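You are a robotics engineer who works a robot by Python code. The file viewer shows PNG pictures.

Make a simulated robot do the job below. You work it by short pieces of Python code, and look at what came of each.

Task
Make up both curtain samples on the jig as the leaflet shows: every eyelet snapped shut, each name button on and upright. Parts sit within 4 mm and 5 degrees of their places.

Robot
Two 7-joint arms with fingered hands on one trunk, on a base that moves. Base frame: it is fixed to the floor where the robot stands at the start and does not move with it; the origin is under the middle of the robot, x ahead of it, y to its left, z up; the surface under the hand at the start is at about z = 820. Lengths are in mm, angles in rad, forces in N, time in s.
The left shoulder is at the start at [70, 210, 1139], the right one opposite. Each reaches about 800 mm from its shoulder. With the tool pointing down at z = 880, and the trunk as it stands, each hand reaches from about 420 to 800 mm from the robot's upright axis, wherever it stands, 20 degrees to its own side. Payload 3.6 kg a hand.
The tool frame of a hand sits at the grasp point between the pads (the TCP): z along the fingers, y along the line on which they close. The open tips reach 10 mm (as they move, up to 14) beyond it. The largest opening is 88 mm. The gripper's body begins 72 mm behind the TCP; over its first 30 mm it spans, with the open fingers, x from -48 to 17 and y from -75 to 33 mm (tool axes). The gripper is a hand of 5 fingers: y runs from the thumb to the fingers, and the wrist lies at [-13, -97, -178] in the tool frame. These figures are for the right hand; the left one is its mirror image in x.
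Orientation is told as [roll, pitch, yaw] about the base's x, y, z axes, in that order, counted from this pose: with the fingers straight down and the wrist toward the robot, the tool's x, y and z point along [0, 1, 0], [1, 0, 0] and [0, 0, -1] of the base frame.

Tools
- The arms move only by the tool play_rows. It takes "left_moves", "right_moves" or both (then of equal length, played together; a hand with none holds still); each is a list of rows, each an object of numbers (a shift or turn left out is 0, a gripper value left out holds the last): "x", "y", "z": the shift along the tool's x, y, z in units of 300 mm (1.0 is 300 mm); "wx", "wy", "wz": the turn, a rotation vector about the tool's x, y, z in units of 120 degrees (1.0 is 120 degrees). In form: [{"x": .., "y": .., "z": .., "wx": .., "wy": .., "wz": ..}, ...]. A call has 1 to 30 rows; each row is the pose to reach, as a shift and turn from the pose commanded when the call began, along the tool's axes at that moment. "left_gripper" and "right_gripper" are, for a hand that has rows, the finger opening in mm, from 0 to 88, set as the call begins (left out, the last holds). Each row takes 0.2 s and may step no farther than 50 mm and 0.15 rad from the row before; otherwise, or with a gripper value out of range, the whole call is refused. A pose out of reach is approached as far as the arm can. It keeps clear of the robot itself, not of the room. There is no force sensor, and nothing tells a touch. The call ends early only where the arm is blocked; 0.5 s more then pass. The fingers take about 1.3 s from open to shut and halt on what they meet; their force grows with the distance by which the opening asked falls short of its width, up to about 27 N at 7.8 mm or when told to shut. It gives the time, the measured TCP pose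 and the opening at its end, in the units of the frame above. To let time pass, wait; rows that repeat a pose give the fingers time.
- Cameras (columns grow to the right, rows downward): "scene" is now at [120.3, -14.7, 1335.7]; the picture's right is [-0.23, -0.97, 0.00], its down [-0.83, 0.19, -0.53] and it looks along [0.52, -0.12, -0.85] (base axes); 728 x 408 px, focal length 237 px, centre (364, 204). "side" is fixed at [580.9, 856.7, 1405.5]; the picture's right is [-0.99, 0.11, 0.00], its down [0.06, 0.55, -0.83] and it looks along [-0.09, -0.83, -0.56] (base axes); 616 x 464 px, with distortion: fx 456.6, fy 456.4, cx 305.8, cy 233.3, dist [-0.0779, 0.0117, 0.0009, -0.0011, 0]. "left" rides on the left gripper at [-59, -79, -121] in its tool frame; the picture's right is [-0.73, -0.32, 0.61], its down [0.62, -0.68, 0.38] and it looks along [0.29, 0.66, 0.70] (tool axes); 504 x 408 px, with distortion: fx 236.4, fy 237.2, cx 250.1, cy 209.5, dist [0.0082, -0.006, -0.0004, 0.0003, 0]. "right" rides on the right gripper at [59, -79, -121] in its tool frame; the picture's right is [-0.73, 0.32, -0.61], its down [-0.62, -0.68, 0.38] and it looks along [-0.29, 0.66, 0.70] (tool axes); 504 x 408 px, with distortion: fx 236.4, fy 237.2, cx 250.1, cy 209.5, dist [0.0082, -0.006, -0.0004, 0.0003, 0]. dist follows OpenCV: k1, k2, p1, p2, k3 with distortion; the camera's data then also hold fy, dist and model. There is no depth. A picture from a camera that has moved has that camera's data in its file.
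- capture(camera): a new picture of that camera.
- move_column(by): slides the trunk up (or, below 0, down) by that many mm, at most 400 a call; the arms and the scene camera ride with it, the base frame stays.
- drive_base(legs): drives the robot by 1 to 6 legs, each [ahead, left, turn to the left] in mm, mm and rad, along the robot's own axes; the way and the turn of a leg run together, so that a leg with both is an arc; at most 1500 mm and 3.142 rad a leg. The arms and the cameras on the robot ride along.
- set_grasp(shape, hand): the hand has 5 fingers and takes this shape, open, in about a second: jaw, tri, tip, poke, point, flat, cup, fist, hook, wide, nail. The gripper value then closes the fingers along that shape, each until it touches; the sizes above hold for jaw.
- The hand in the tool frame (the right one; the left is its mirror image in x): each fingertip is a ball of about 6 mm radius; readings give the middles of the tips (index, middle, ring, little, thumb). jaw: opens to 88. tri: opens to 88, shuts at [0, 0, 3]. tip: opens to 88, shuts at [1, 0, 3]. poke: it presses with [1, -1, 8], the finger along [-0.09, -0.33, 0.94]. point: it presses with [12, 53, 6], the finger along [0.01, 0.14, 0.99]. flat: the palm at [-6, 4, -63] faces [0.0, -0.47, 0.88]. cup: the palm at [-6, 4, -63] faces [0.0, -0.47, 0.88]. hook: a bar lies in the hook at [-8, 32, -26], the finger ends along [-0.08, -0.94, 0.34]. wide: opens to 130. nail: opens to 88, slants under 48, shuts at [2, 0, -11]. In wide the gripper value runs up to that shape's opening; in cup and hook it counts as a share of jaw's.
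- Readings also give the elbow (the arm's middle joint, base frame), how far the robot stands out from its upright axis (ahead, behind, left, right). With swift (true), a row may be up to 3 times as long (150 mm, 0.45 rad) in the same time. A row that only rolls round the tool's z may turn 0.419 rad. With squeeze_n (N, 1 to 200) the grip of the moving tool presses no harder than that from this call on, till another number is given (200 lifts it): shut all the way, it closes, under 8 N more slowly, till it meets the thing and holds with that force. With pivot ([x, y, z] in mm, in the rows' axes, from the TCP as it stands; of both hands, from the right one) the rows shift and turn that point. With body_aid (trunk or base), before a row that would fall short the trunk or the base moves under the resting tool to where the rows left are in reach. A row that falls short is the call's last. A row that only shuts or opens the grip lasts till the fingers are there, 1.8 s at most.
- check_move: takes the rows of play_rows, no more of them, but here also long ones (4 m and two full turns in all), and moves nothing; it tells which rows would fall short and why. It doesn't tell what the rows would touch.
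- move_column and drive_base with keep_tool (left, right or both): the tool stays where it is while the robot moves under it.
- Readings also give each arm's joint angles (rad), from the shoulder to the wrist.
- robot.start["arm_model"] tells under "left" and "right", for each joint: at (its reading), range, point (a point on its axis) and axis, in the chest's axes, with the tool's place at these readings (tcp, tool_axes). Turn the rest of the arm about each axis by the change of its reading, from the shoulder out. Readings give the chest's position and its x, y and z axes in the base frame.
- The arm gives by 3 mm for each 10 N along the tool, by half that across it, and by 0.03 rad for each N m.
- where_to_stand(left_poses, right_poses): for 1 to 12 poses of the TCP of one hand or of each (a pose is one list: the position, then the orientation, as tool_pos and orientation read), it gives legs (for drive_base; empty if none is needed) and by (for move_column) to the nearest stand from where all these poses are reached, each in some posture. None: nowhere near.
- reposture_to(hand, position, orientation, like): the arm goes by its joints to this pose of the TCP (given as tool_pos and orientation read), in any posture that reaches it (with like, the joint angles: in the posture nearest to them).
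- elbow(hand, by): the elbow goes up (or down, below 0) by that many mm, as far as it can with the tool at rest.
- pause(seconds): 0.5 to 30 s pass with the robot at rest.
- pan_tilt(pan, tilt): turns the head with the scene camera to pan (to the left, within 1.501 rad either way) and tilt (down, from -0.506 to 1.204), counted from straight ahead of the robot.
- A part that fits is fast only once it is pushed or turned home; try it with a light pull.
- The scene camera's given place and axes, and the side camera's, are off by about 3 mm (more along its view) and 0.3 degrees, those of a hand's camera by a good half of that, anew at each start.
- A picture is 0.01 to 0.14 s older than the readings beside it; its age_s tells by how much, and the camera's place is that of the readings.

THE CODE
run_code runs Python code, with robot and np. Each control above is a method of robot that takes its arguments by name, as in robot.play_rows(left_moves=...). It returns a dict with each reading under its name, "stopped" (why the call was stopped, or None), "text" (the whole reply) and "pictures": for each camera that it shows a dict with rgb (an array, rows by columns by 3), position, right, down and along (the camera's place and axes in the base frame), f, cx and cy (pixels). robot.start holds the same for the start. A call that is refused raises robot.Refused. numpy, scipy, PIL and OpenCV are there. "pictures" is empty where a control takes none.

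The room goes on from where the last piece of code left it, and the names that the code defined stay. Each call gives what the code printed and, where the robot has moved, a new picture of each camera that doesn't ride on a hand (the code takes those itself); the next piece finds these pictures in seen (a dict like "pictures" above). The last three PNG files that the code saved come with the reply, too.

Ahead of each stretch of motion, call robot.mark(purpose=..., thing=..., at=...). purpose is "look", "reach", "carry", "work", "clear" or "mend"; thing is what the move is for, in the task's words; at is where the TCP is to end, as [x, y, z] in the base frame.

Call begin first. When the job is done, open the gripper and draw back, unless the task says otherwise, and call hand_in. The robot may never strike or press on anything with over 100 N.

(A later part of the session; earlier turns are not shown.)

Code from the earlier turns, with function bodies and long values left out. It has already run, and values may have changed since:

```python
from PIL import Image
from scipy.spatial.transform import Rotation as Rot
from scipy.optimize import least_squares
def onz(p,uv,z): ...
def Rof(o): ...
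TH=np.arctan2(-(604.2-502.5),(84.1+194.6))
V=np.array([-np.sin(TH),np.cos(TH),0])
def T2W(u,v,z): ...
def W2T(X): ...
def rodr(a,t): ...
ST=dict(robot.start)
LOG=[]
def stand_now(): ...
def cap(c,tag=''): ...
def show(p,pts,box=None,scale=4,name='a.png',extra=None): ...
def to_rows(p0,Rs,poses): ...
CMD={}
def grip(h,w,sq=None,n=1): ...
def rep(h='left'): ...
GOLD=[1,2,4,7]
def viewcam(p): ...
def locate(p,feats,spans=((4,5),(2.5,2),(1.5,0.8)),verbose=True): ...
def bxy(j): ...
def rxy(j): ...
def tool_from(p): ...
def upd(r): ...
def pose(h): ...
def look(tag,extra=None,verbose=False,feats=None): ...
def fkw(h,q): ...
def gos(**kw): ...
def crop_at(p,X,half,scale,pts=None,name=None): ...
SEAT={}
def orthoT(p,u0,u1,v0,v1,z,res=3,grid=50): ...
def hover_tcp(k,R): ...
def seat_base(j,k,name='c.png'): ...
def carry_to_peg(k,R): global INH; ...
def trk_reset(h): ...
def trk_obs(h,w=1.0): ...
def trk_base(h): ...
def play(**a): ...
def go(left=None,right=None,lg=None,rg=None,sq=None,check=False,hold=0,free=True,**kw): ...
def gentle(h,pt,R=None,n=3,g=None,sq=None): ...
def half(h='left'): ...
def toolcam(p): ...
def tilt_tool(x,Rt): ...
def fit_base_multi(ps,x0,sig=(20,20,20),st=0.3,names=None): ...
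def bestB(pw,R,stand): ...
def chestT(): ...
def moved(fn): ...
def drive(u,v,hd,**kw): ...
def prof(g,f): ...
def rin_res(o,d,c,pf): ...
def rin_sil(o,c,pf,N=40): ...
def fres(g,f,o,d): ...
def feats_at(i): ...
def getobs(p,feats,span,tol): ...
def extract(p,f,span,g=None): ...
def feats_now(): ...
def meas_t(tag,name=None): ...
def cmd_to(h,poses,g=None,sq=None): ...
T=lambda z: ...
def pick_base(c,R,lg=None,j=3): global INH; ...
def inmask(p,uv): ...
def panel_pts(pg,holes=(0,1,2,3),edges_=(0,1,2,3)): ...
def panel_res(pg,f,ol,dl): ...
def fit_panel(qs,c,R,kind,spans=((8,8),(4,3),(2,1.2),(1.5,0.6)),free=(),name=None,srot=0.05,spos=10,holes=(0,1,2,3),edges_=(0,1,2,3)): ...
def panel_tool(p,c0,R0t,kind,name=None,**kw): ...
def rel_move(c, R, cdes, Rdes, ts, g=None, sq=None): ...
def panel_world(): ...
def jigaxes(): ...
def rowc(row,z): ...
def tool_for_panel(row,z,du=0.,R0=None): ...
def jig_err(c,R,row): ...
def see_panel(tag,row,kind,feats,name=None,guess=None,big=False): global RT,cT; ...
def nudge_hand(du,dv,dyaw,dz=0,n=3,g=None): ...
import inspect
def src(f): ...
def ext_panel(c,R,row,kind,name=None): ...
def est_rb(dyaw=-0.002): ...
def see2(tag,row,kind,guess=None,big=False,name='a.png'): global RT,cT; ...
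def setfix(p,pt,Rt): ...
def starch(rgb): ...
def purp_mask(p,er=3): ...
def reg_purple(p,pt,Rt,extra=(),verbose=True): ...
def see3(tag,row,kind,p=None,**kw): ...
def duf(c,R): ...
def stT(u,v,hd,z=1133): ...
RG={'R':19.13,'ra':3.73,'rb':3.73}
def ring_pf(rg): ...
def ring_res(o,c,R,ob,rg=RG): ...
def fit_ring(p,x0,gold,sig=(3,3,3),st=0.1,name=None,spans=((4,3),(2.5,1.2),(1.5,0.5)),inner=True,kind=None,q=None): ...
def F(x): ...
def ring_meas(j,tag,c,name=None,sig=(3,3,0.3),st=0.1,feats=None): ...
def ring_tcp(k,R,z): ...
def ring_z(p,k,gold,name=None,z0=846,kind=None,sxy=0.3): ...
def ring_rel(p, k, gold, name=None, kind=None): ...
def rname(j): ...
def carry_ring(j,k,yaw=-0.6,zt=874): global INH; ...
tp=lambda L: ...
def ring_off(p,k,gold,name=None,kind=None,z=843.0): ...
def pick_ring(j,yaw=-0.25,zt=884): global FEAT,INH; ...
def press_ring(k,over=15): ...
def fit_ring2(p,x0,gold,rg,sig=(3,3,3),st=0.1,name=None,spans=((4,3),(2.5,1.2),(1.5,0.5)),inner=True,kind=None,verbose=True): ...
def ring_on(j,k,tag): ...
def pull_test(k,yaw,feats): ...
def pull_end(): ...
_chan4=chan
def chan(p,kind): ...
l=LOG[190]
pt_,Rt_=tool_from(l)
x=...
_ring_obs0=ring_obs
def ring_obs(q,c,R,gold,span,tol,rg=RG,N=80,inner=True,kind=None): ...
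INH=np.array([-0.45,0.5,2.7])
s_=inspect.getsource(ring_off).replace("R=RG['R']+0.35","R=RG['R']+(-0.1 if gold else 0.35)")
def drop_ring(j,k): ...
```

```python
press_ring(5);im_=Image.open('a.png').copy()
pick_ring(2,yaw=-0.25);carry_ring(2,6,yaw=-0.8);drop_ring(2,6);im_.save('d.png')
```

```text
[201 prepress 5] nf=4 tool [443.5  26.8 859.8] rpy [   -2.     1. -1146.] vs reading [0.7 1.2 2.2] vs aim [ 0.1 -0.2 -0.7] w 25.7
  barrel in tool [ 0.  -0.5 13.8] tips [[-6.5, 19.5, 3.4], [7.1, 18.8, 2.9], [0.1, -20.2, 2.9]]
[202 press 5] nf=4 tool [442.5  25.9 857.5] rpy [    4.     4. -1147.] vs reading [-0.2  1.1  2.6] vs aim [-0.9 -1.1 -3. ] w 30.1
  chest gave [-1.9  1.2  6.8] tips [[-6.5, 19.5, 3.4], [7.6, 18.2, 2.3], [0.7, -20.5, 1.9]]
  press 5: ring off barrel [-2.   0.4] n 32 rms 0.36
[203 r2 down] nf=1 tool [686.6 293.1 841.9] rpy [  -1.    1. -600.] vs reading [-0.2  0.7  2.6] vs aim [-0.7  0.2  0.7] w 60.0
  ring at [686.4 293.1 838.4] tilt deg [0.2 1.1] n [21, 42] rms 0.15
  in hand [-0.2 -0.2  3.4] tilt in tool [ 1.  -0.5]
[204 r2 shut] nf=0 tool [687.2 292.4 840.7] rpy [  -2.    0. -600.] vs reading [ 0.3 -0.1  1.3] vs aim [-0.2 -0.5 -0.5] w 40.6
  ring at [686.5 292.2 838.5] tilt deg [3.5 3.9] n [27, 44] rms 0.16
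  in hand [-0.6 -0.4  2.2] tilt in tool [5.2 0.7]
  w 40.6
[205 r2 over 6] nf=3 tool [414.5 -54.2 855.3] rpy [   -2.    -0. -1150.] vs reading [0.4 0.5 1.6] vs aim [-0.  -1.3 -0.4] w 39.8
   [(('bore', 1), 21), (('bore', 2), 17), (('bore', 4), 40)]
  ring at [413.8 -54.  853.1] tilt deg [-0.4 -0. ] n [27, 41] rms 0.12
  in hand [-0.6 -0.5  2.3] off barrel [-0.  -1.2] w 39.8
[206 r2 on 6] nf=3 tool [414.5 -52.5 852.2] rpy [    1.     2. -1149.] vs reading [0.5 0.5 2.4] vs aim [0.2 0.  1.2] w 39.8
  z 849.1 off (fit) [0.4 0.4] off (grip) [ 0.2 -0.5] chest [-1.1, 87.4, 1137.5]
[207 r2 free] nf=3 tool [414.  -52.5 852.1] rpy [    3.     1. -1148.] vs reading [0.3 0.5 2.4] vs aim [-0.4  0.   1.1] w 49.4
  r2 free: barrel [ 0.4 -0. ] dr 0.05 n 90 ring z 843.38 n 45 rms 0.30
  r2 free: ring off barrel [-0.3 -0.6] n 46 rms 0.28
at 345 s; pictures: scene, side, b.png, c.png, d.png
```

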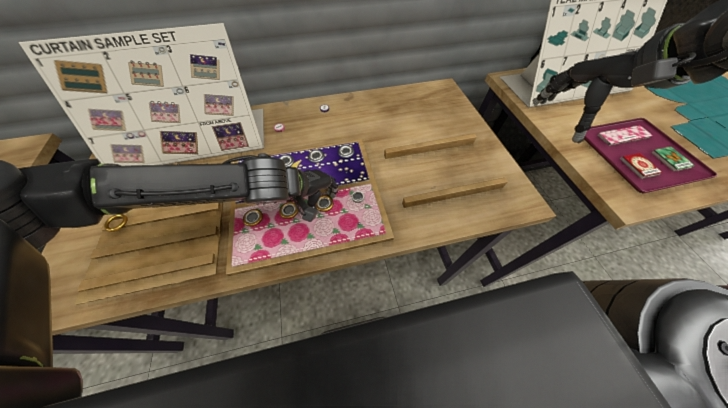

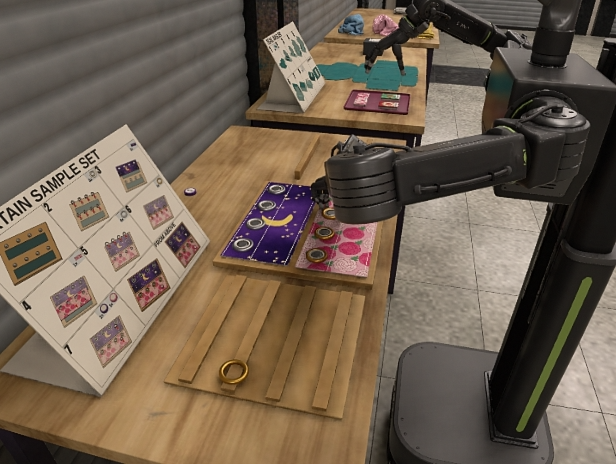

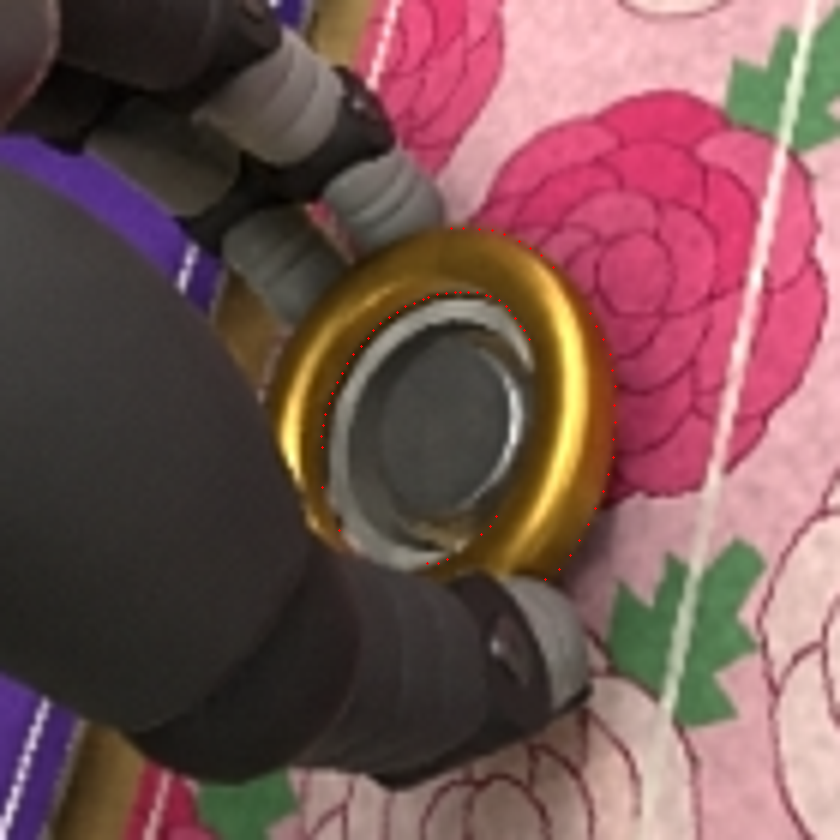

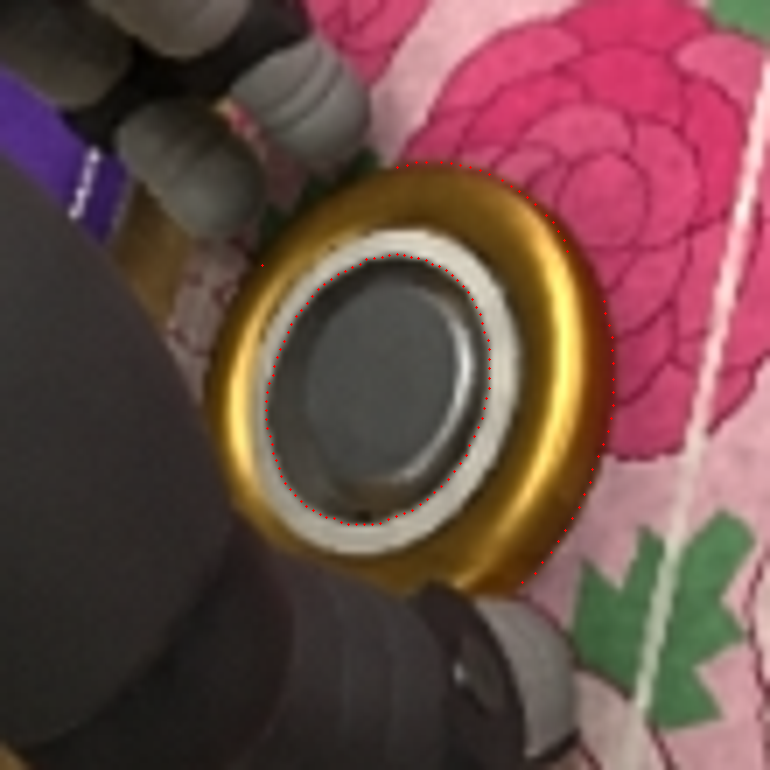

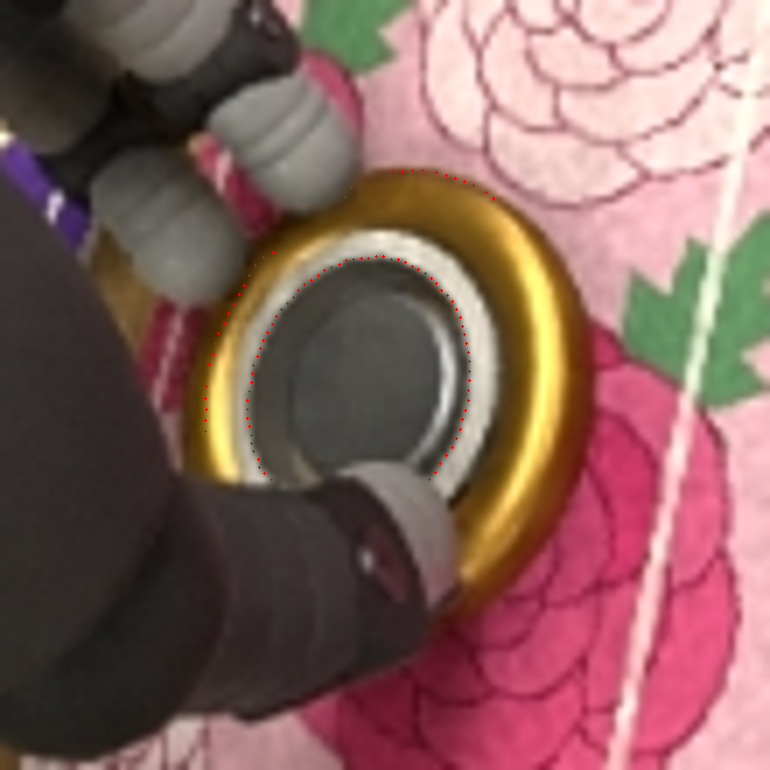

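```python
press_ring(6);im_=Image.open('a.png').copy()
pick_ring(7,yaw=-0.25);carry_ring(7,7,yaw=-0.8);drop_ring(7,7);im_.save('d.png')
```

```text
[208 prepress 6] nf=3 tool [413.9 -53.  859.8] rpy [    3.     0. -1149.] vs reading [-0.5  1.1  3.1] vs aim [-0.   0.1 -0.7] w 25.9
  barrel in tool [-0.1 -0.2 13.8] tips [[-6.7, 19.1, 3.0], [7.0, 18.6, 3.4], [-0.4, -19.6, 3.0]]
[209 press 6] nf=3 tool [414.4 -53.3 857.7] rpy [    5.    -6. -1150.] vs reading [0.7 0.7 2.6] vs aim [ 0.5 -0.2 -2.8] w 28.6
  chest gave [-3.1  3.6  0.8] tips [[-6.7, 18.3, 3.3], [7.0, 18.6, 3.4], [-0.6, -20.7, 1.7]]
  press 6: ring off barrel [-1.6  1.4] n 30 rms 0.40
[210 r7 down] nf=1 tool [637.7 385.1 840.4] rpy [   0.    2. -599.] vs reading [-0.1  0.9  1.4] vs aim [-0.2  1.  -0.8] w 60.4
  ring at [637.  384.2 838.4] tilt deg [-0.3  0.9] n [24, 45] rms 0.15
  in hand [-1.1 -0.1  2. ] tilt in tool [ 0.6 -0.8]
[211 r7 down2] nf=1 tool [636.5 384.4 841.9] rpy [   3.    0. -600.] vs reading [-0.2  1.1  2.9] vs aim [-0.6  0.3  0.7] w 60.4
  ring at [636.9 384.3 838.4] tilt deg [-0.3  0.9] n [25, 43] rms 0.16
  in hand [0.2 0.5 3.5] tilt in tool [ 0.6 -0.8]
[212 r7 shut] nf=0 tool [637.  384.6 840.5] rpy [   1.    0. -600.] vs reading [0.3 1.3 1.3] vs aim [-0.1  0.4 -0.8] w 41.3
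  ring at [636.3 384.3 838.5] tilt deg [2.7 3.8] n [21, 47] rms 0.17
  in hand [-0.7 -0.4  2. ] tilt in tool [4.6 0.1]
  w 41.3
[213 r7 over 7] nf=2 tool [ 386.8 -134.1  855.1] rpy [   -5.    -2. -1142.] vs reading [-0.4  1.2  2.2] vs aim [ 0.1 -0.7 -0.4] w 38.5
   [(('bore', 2), 21), (('bore', 4), 39)]
  ring at [ 386.1 -134.1  853.2] tilt deg [0.5 0.3] n [1] rms 0.00
  in hand [-0.6 -0.3  2. ] off barrel [ 0.1 -0.7] w 38.5
[214 r7 on 7] nf=2 tool [ 386.4 -133.1  852.5] rpy [   -3.    -3. -1142.] vs reading [-0.2  0.2  2.7] vs aim [-0.1 -0.2  1.5] w 38.5
  z 849.7 off (fit) [-0.5  1.2] off (grip) [-0.1 -0.4] chest [-1.7, 87.7, 1144.2]
[215 r7 on again] nf=2 tool [ 387.  -132.3  852.2] rpy [   -3.    -4. -1142.] vs reading [-0.9  0.6  3.5] vs aim [ 0.3 -0.6 -0.2] w 39.3
  z 849.4 off (fit) [ 2. -2.] off (grip) [ 0.7 -0.9] chest [-1.8, 87.6, 1144.2]
Traceback (most recent call last):
  File "code133", line 2, in <module>
    pick_ring(7,yaw=-0.25);carry_ring(7,7,yaw=-0.8);drop_ring(7,7);im_.save('d.png')
                                                    ~~~~~~~~~^^^^^
  File "code131", line 11, in drop_ring
    if abs(e[0])>0.9 or abs(e[1])>0.7 or x[2]>850.2: raise RuntimeError('not centred')
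                                                     ^^^^^^^^^^^^^^^^^^^^^^^^^^^^^^^^^
RuntimeError: not centred
at 363 s; pictures: scene, side, a.png, b.png
```

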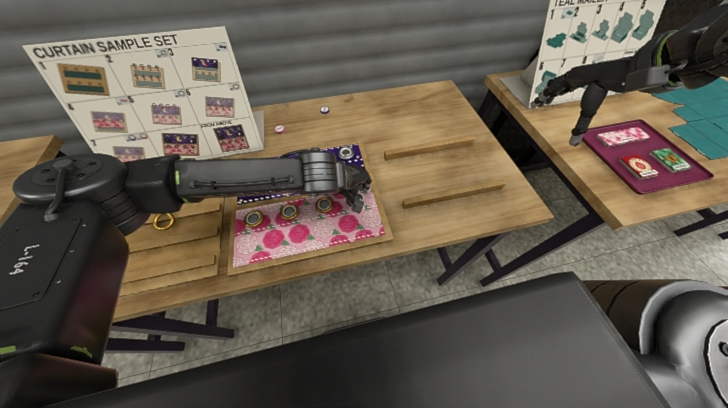

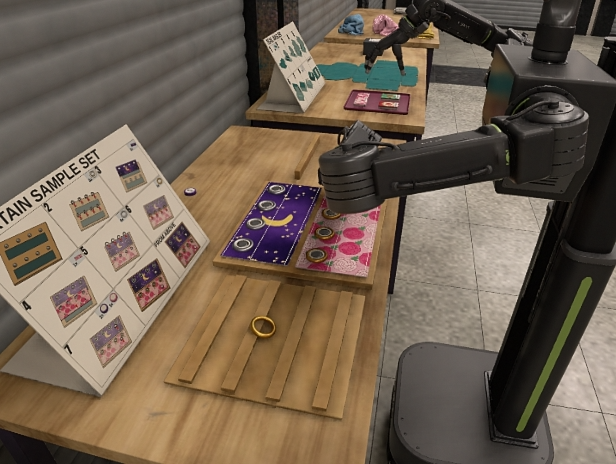

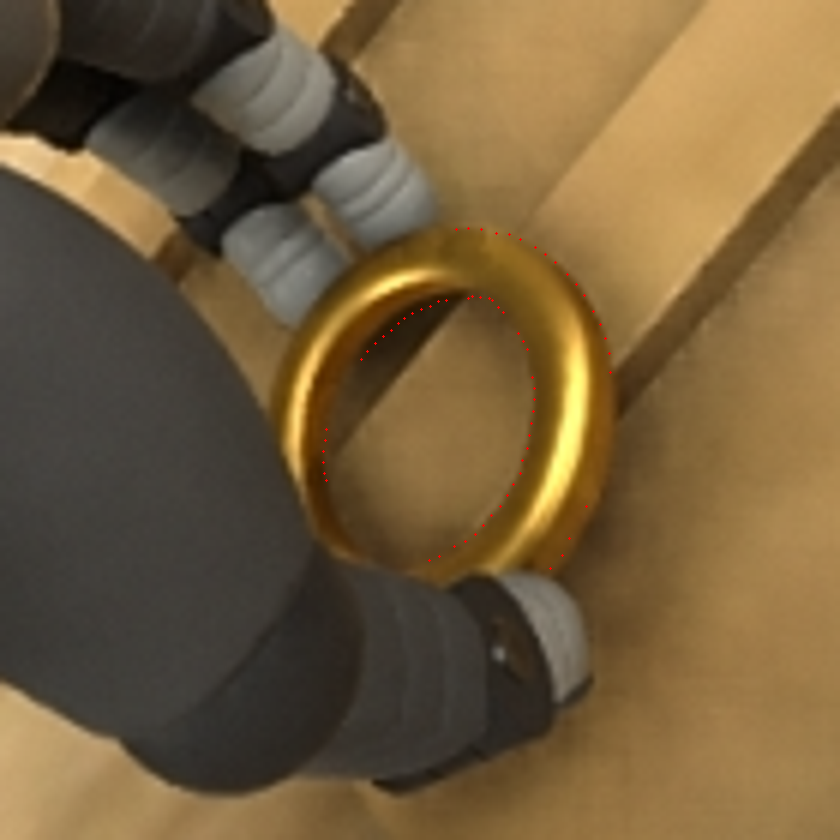

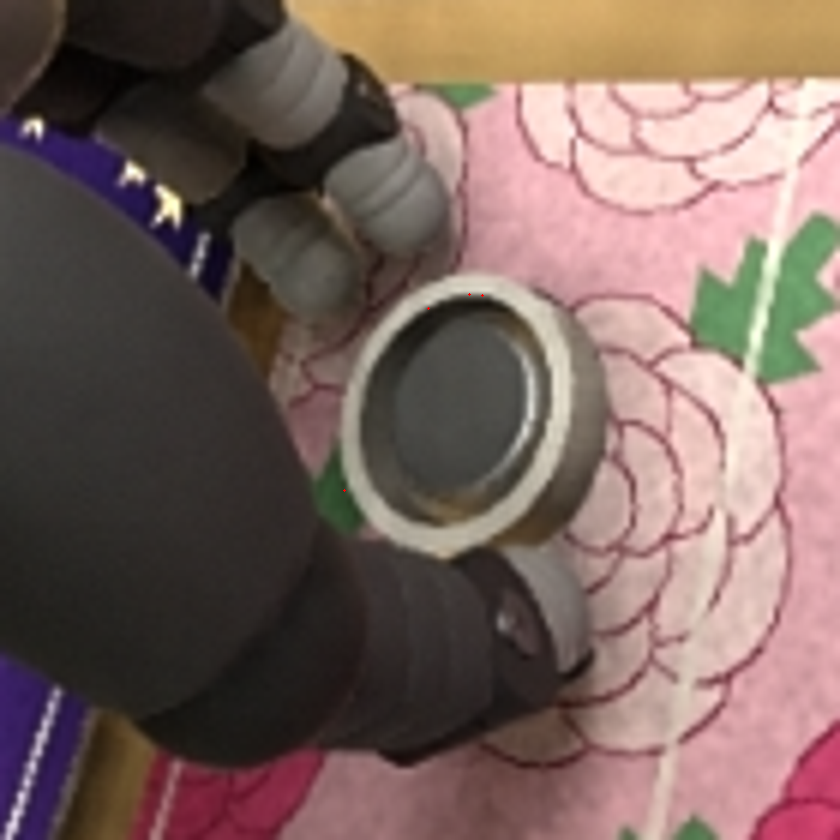

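```python
sd=cap('side','r7 fallen');sd['fix']=LOG[1]['fix'];sc=cap('scene','r7 fallen');locate(sc,[('bore',j) for j in range(8)])
X=onz(viewcam(sd),np.array([[263.,326.]]),836)[0];print(X,W2T(X))
crop_at(sd,X,30,12,None,'a.png');crop_at(sc,X,30,12,None,'b.png')
Image.fromarray(orthoT(sd,380,560,400,580,835,4)).save('c.png')
```

```text
scene r7 fallen feats 4 dx [-2.3  1.7 -0.3 -3.2 -1.6 -4.6] rms px 0.24
[588.4 290.6 836. ] [453.1 474.7 836. ]
at 363 s; pictures: a.png, b.png, c.png
```

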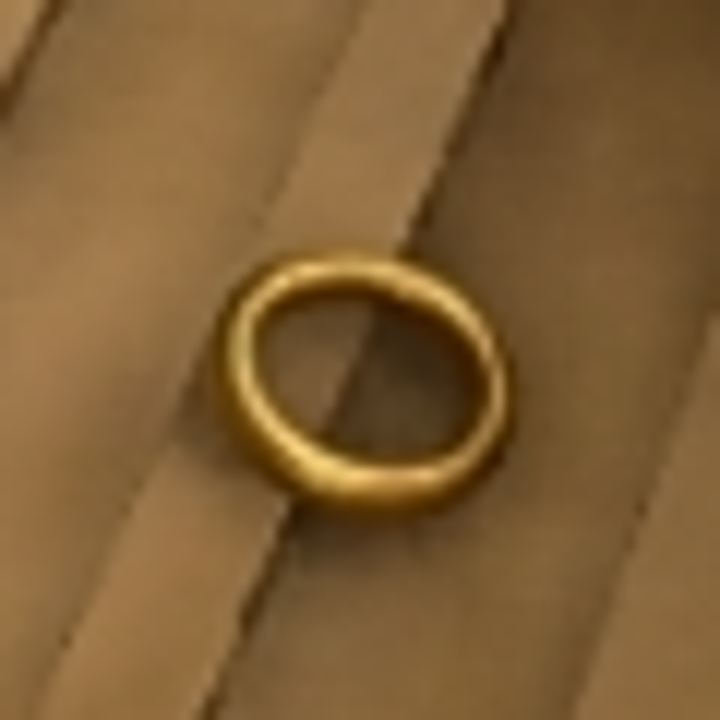

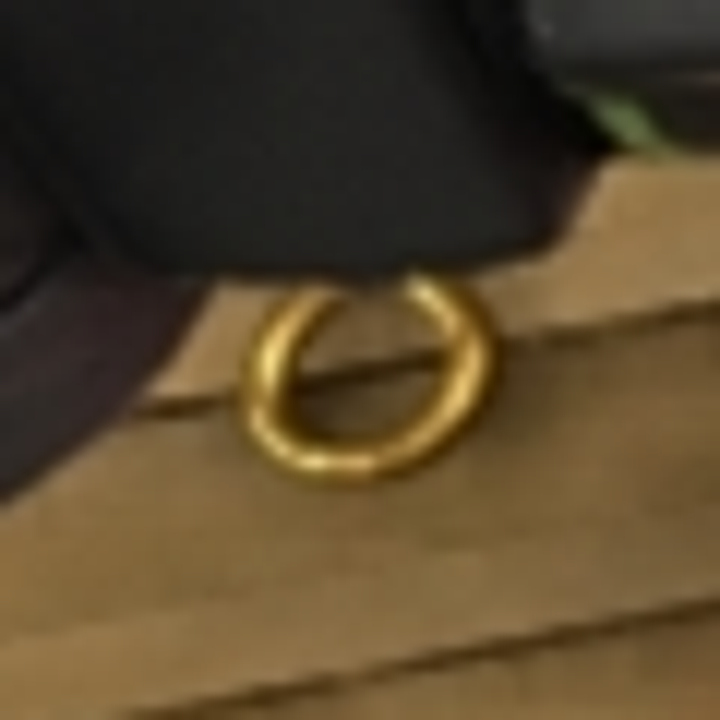

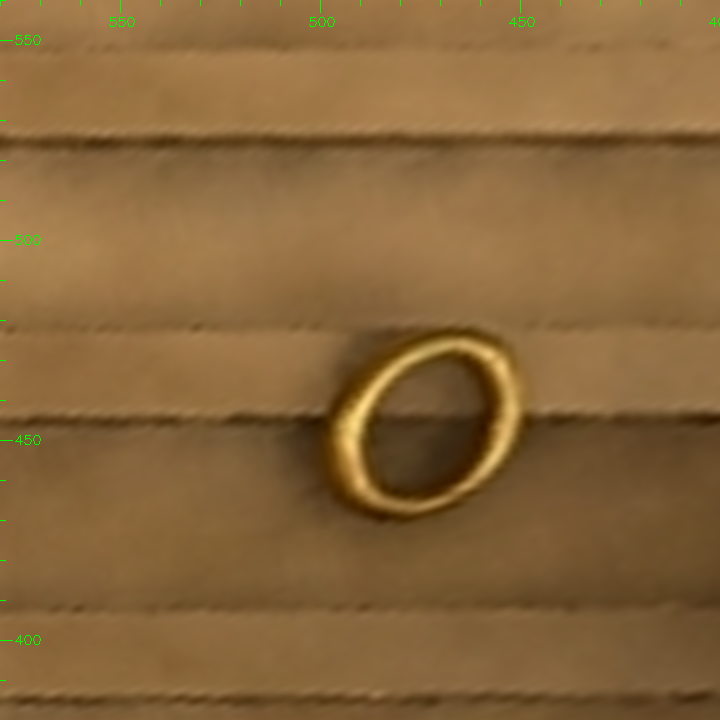

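```python
def fit_ring_multi(ps,x0,gold,sig=(5,5,3),st=0.15,names=None,spans=((4,4),(2.5,2),(1.5,0.8)),kind=None,rg=RG):
    qs=[viewcam(p) for p in ps];x0=np.array(x0,float);x=x0.copy();loc=lambda x:(x[:3],Rot.from_rotvec([x[3],x[4],0]).as_matrix())
    for span,tol in spans:
        obs=[]
        for q in qs:
            sc_=max(1,np.linalg.norm(q['position']-x[:3])/q['f']/0.65);obs.append((q,sc_,ring_obs(q,*loc(x),gold,span if sc_<2 else min(span,2),tol*max(1,sc_*0.7),rg=rg,kind=kind)))
        def F(x):
            r=np.concatenate([ring_res(q['position'],*loc(x),ob,rg)/0.2/sc_ for q,sc_,ob in obs if ob]);r=np.sign(r)*np.sqrt(np.log1p(r*r) if span<4 else 2*(np.sqrt(1+r*r)-1))*0.4
            return np.r_[r,(x[3:]-x0[3:])/st,(x[:3]-x0[:3])/sig]
        s=least_squares(F,x);x=s.x
    print('  ring T',W2T(x[:3]),'tilt about u,v deg',np.degrees(W2T([x[3],x[4],0])[:2]),'n',[[len(o_[1]) for o_ in ob] for q,sc_,ob in obs])
    for n_,nm in enumerate(names or []): crop_at(ps[n_],x[:3],70 if ps[n_]['cam']=='left' else 25,6 if ps[n_]['cam']=='left' else 14,np.vstack([o_[1] for o_ in obs[n_][2]]),nm)
    return x
x0=np.r_[T2W(454,474,837.5),(-V*np.radians(16))[:2]]
xr=fit_ring_multi([sd,sc],x0,True,names=['a.png','b.png'])
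Rr=Rot.from_rotvec([xr[3],xr[4],0]).as_matrix();print(W2T(Rr[:,2]))
for yw in (-0.6,-0.8,-1.0,-1.2,-1.4):
    R=Rr@Rof([0,0,TH+yw]);print(yw,bestB(xr[:3]+[0,0,-4],R,stand_now()))
```

```text
ring T [453.6 475.3 835.1] tilt about u,v deg [ -1.2 -20.4] n [[58, 47], [57, 28]]
[-0.3  0.   0.9]
-0.6 0.71
-0.8 0.64
-1.0 0.68
-1.2 0.65
-1.4 0.56
at 363 s; pictures: a.png, b.png
```

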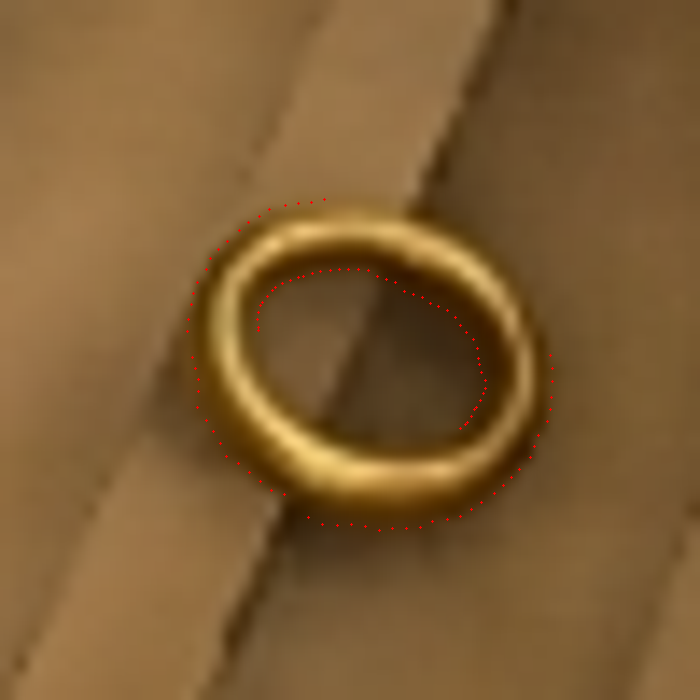

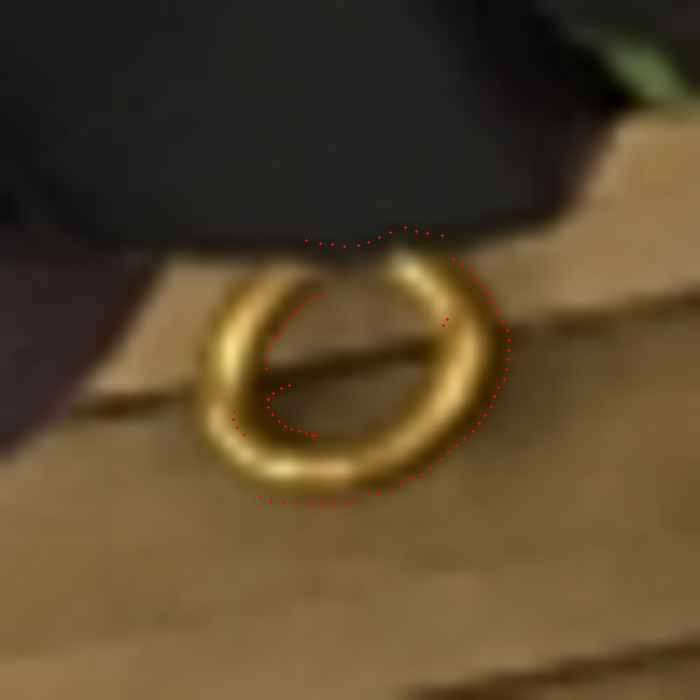

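```python
Rr=rodr(-V,np.radians(18.5));RF=Rr@Rof([0,0,TH-1.15]);cr=T2W(453.6,475.3,836.7);nr=Rr[:,2]
robot.mark(purpose='mend',thing='gold ring that slipped onto the tray',at=(cr-nr*3.8).tolist())
half();p0,R0_=pose('left')
gos(left=[(np.r_[p0[:2],886],R0_),(np.r_[(cr+nr*45)[:2],886],RF),(cr+nr*26,RF)],blend=20,vmax=45,acc=9,vend=3,vstart=5,lg=75)
upd(robot.set_grasp(shape='nail',hand='left'));trk_obs('left')
p=look('r7 fallen hover');print([(f,len(uv)) for f,uv,d in p['ob']])
xr=fit_ring_multi([p],np.r_[cr,(-V*np.radians(18.5))[:2]],True,sig=(3,3,1.5),names=['a.png']);show(p,None,None,2,'b.png');rep()
```

```text
[218 r7 fallen hover] nf=5 tool [582.  295.4 861.3] rpy [  292.  -130. -1515.] vs reading [1.3 2.1 3.1] vs aim [ 0.7  1.6 -0. ] w 86.1
[(('bore', 0), 29), (('bore', 3), 36), (('bore', 5), 28), (('bore', 6), 30), (('bore', 7), 25)]
  ring T [453.5 475.7 836.5] tilt about u,v deg [  2.4 -20. ] n [[52, 56]]
left t=367.4 pos [582.  295.4 861.3] T [445.5 477.  861.3] ori [0.292, -0.131, -1.515] w 86.1 tips [[-0.5, 48.0, 1.8], [8.3, -3.2, -37.6], [0.4, -50.2, 1.1]] err [ 0.7  1.6 -0. ]
at 367 s; pictures: scene, side, a.png, b.png
```

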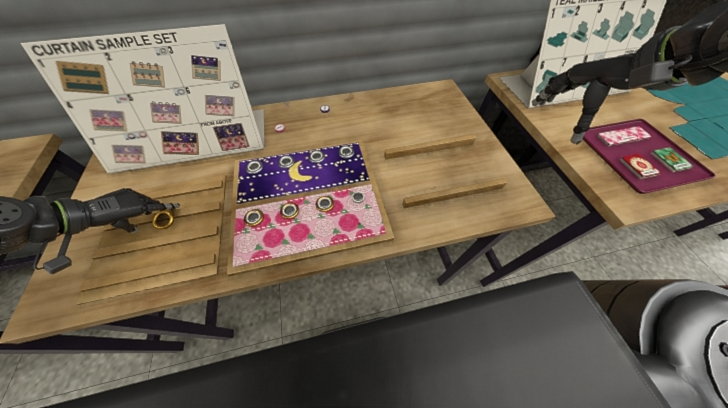

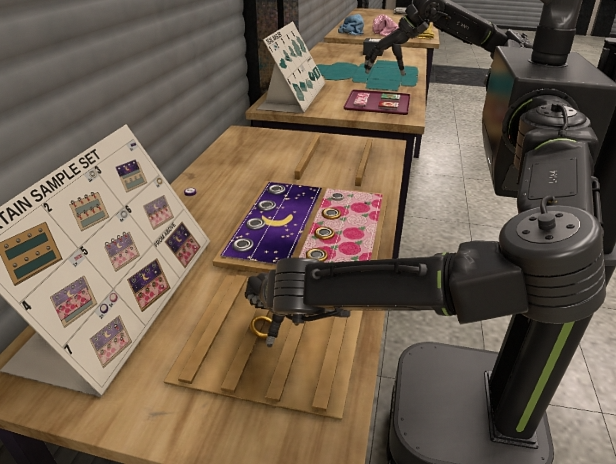

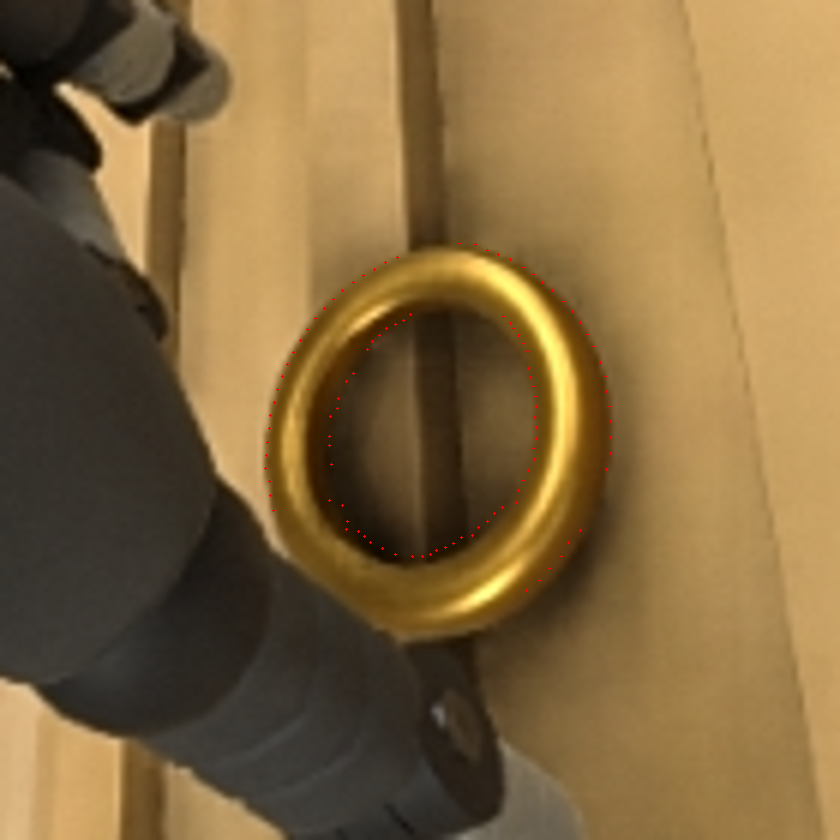

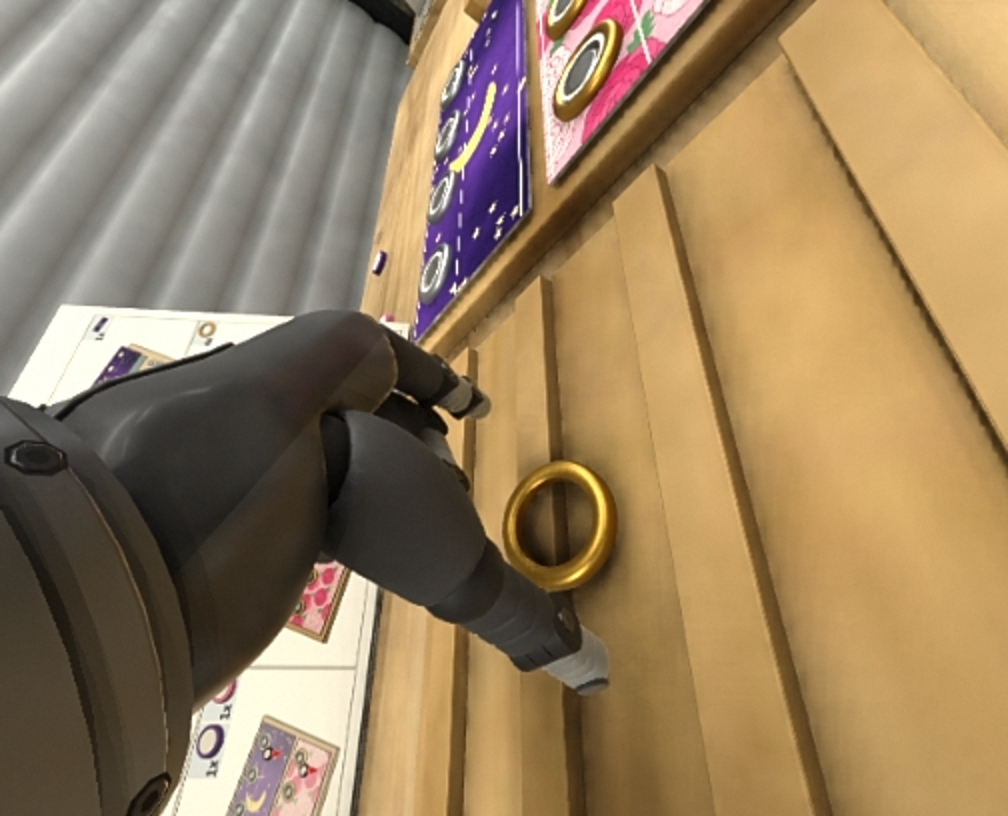

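```python
Rr=rodr(-V,np.radians(19.5));RF=Rr@Rof([0,0,TH-1.15]);cr=T2W(453.5,475.7,836.6);nr=Rr[:,2];xr=np.r_[cr,(-V*np.radians(19.5))[:2]]
pt,Rt=pose('left');t=cr-nr*4.2;rv=Rot.from_matrix(RF@Rt.T).as_rotvec()
path=[(pt+(t-pt)*f,Rot.from_rotvec(rv*min(1,f*2)).as_matrix()@Rt) for f in (0.04,0.12,0.28,0.48,0.68,0.85,0.95,1)]
play(left_moves=to_rows(pt,Rt,path),left_gripper=48.0,squeeze_n=5);CMD['left']=(t,RF)
def tilt_rel(x,Rt):
    nb=Rot.from_rotvec([x[3],x[4],0]).as_matrix()[:,2];return np.degrees(Rt.T@np.cross(-Rt[:,2],nb))[:2]
p=look('r7 fallen down');pt,Rt=pose('left')
x=fit_ring_multi([p],xr,True,sig=(2,2,0.3),st=0.02,names=['a.png']);print('in hand',Rt.T@(x[:3]-pt),'tilt',tilt_rel(x,Rt),'by map',Rt.T@(cr-pt));rep()
```

```text
[219 r7 fallen down] nf=5 tool [591.8 289.7 832.7] rpy [  319.  -137. -1530.] vs reading [0.5 0.9 2.5] vs aim [ 1.3 -1.2  0.1] w 48.1
  ring T [454.3 474.  836.7] tilt about u,v deg [ -0.3 -19.9] n [[21, 40]]
in hand [-1.2  0.6 -4.5] tilt [-0.2  0. ] by map [-1.2 -1.3 -4.7]
left t=369.5 pos [591.8 289.7 832.7] T [456.6 475.  832.7] ori [0.315, -0.138, -1.526] w 48.1 tips [[0.2, 30.2, -10.1], [8.1, -3.0, -38.7], [-0.1, -31.0, -10.5]] err [ 1.3 -1.2  0.1]
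at 369 s; pictures: scene, side, a.png
```

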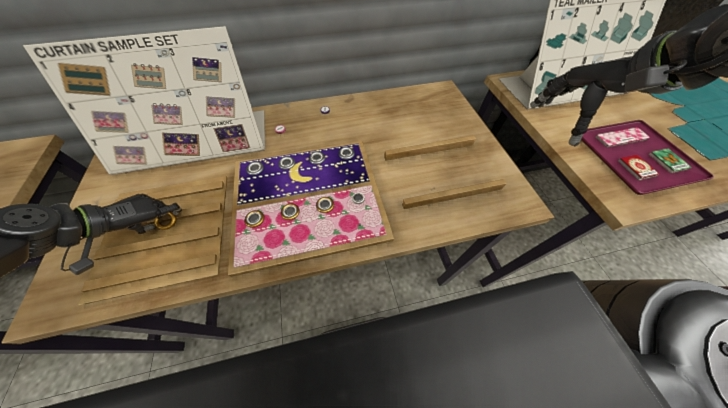

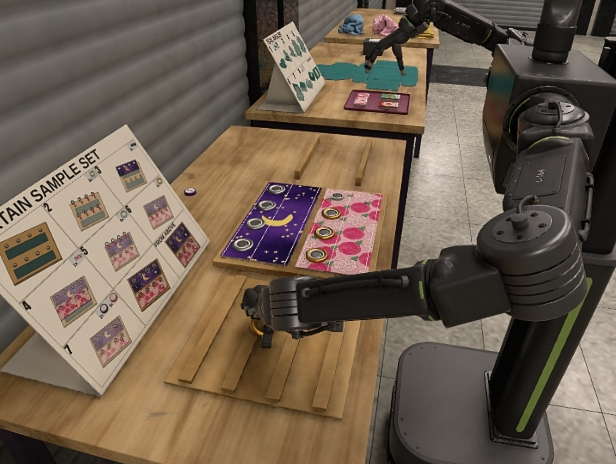

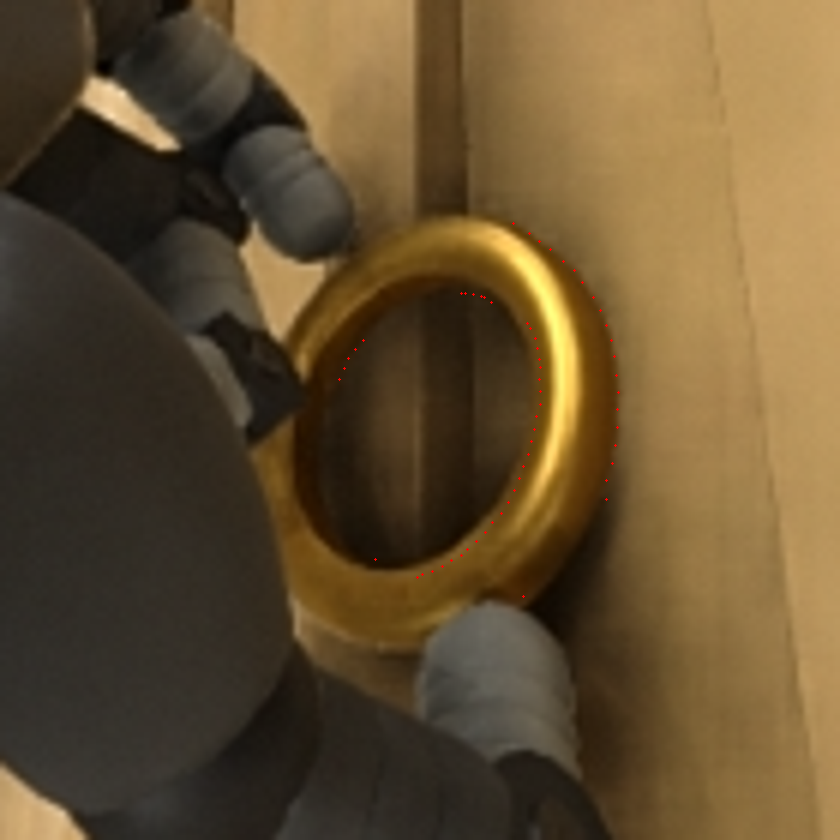

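```python
gentle('left',pt+Rt@np.array([-1.9,0,-0.5]),n=1)
p=look('r7 fallen down2');pt,Rt=pose('left')
x=fit_ring_multi([p],xr,True,sig=(2,2,0.3),st=0.02);o=Rt.T@(x[:3]-pt);print('in hand',o,'tilt',tilt_rel(x,Rt))
assert abs(o[0])<0.9 and -5.3<o[2]<-3
grip('left',30,sq=5);p=look('r7 nail shut');pt,Rt=pose('left')
x=fit_ring_multi([p],x,True,sig=(2,2,1),st=0.1,names=['a.png']);o=Rt.T@(x[:3]-pt);print('in hand',o,'tilt',tilt_rel(x,Rt));rep()
assert 38<ST['left_grip_width']<44
play(left_moves=to_rows(pt,Rt,[(pt+[0,0,dz],Rt) for dz in (3,8,12,14)]))
p=look('r7 nail lift');pt,Rt=pose('left')
x=fit_ring_multi([p],np.r_[pt+Rt@o,x[3:]],True,sig=(2,2,2),st=0.2,names=['b.png']);o=Rt.T@(x[:3]-pt);print('in hand',o,'tilt',tilt_rel(x,Rt));rep()
```

```text
[220 r7 fallen down2] nf=5 tool [589.5 289.8 833.1] rpy [  318.  -137. -1523.] vs reading [0.7 1.1 2. ] vs aim [-0.3  0.2  0.4] w 48.0
  ring T [453.6 474.2 836.7] tilt about u,v deg [ -0.2 -19.6] n [[22, 43]]
in hand [ 0.3  0.3 -3.7] tilt [-0.2 -0.3]
[221 r7 nail shut] nf=5 tool [589.4 289.9 833.1] rpy [  319.  -138. -1525.] vs reading [0.7 1.  2. ] vs aim [-0.4  0.2  0.5] w 40.4
  ring T [453.4 474.  837.2] tilt about u,v deg [  1.6 -20.4] n [[21, 37]]
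in hand [ 0.3  0.6 -4.1] tilt [1.1 1.2]
left t=371.3 pos [589.4 289.9 833.1] T [454.3 474.4 833.1] ori [0.315, -0.138, -1.526] w 40.4 tips [[-1.0, 25.9, -10.9], [6.7, -3.2, -45.0], [0.0, -25.7, -10.8]] err [-0.4  0.2  0.5]
[222 r7 nail lift] nf=5 tool [588.8 291.2 846.6] rpy [  316.  -136. -1528.] vs reading [2.5 1.9 4.1] vs aim [-1.   1.6 14. ] w 39.9
  ring T [452.  474.2 850.2] tilt about u,v deg [  4.7 -22.5] n [[14, 48]]
in hand [-0.5  1.1 -3.7] tilt [3.  4.4]
left t=372.5 pos [588.8 291.2 846.6] T [453.3 475.4 846.6] ori [0.315, -0.138, -1.526] w 39.9 tips [[-1.0, 25.9, -10.9], [7.1, -2.8, -47.9], [-0.1, -26.0, -12.5]] err [-1.   1.6 14. ]
at 373 s; pictures: scene, side, a.png, b.png
```

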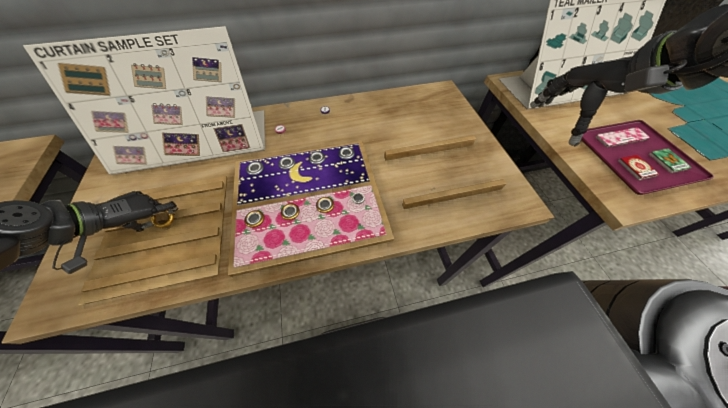

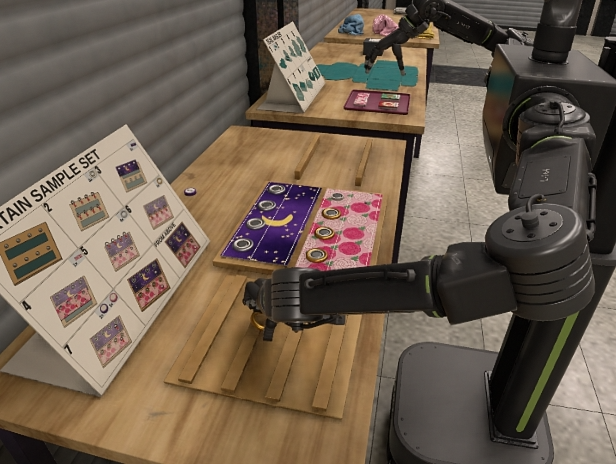

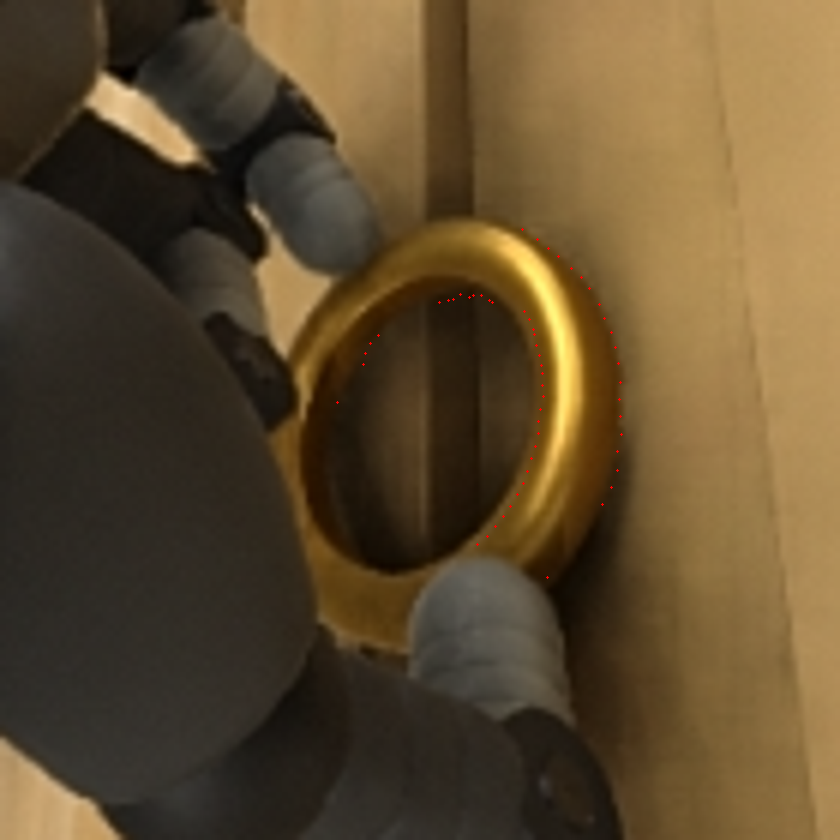

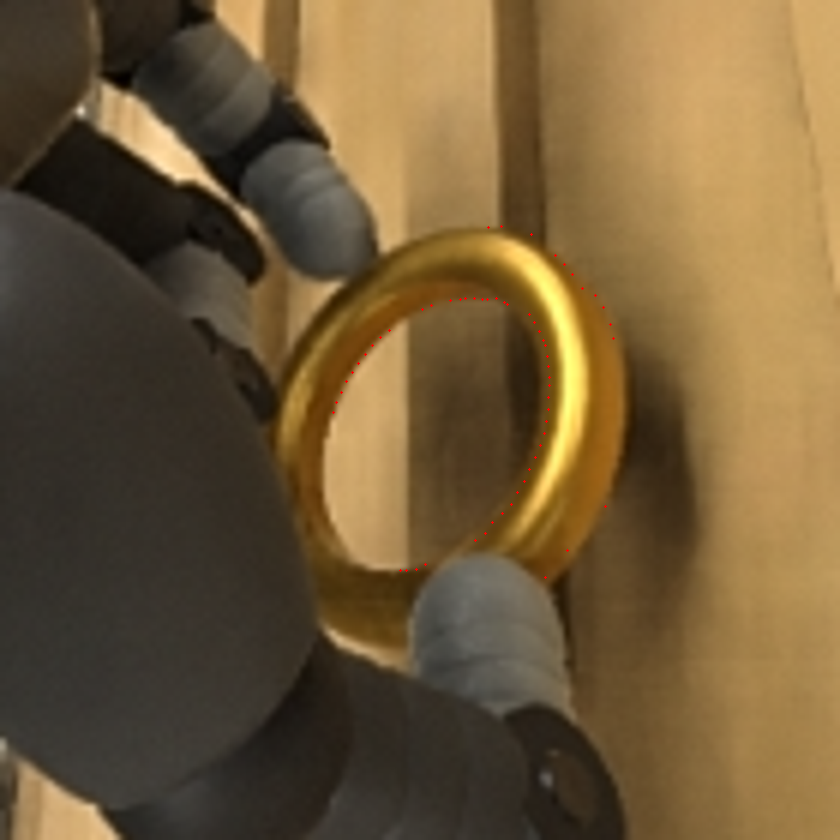

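```python
INH=np.array([-0.3,0.8,-3.8]);R=Rof([0,0,TH-0.95]);tgt=ring_tcp(7,R,854.5)
robot.mark(purpose='carry',thing='gold eyelet ring',at=(tgt-[0,0,10]).tolist());half();p0,R0_=pose('left')
Rm=Rot.from_rotvec(Rot.from_matrix(R@R0_.T).as_rotvec()*0.2).as_matrix()@R0_
gos(left=[(np.r_[p0[:2]-V[:2]*25,868],Rm),(np.r_[tgt[:2],866],R),(tgt,R)],blend=20,vmax=40,acc=8,vend=3,vstart=4)
p=look('r7 over 7');pt,Rt=pose('left');print([(f,len(uv)) for f,uv,d in p['ob']])
x=fit_ring_multi([p],np.r_[pt+Rt@INH,0,0],True,sig=(1.5,1.5,0.7),st=0.2,names=['b.png'],spans=((5,4),(4,3),(2.5,1.5),(1.5,0.7)));o=Rt.T@(x[:3]-pt);print('in hand',o,'tilt',tilt_rel(x,Rt),'off barrel',x[:2]-bxy(SEAT[7]));rep()
```

```text
[223 r7 over 7] nf=3 tool [ 386.5 -133.7  851.6] rpy [   -2.    -4. -1294.] vs reading [-0.6  0.7  1.7] vs aim [ 0.4 -1.2  0.9] w 29.3
[(('bore', 2), 16), (('bore', 4), 31), (('bore', 6), 20)]
  ring T [409.2   6.1 855.5] tilt about u,v deg [-0.3  1.2] n [[1]]
in hand [-0.2  0.8 -3.8] tilt [ 0.7 -1. ] off barrel [ 0.6 -1.2]
left t=376.5 pos [ 386.5 -133.7  851.6] T [408.9   6.9 851.6] ori [0.001, -0.003, -1.3] w 29.3 tips [[-2.0, 21.4, -10.4], [7.6, -2.7, -40.1], [-0.4, -21.8, -11.6]] err [ 0.4 -1.2  0.9]
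at 376 s; pictures: scene, side, b.png
```

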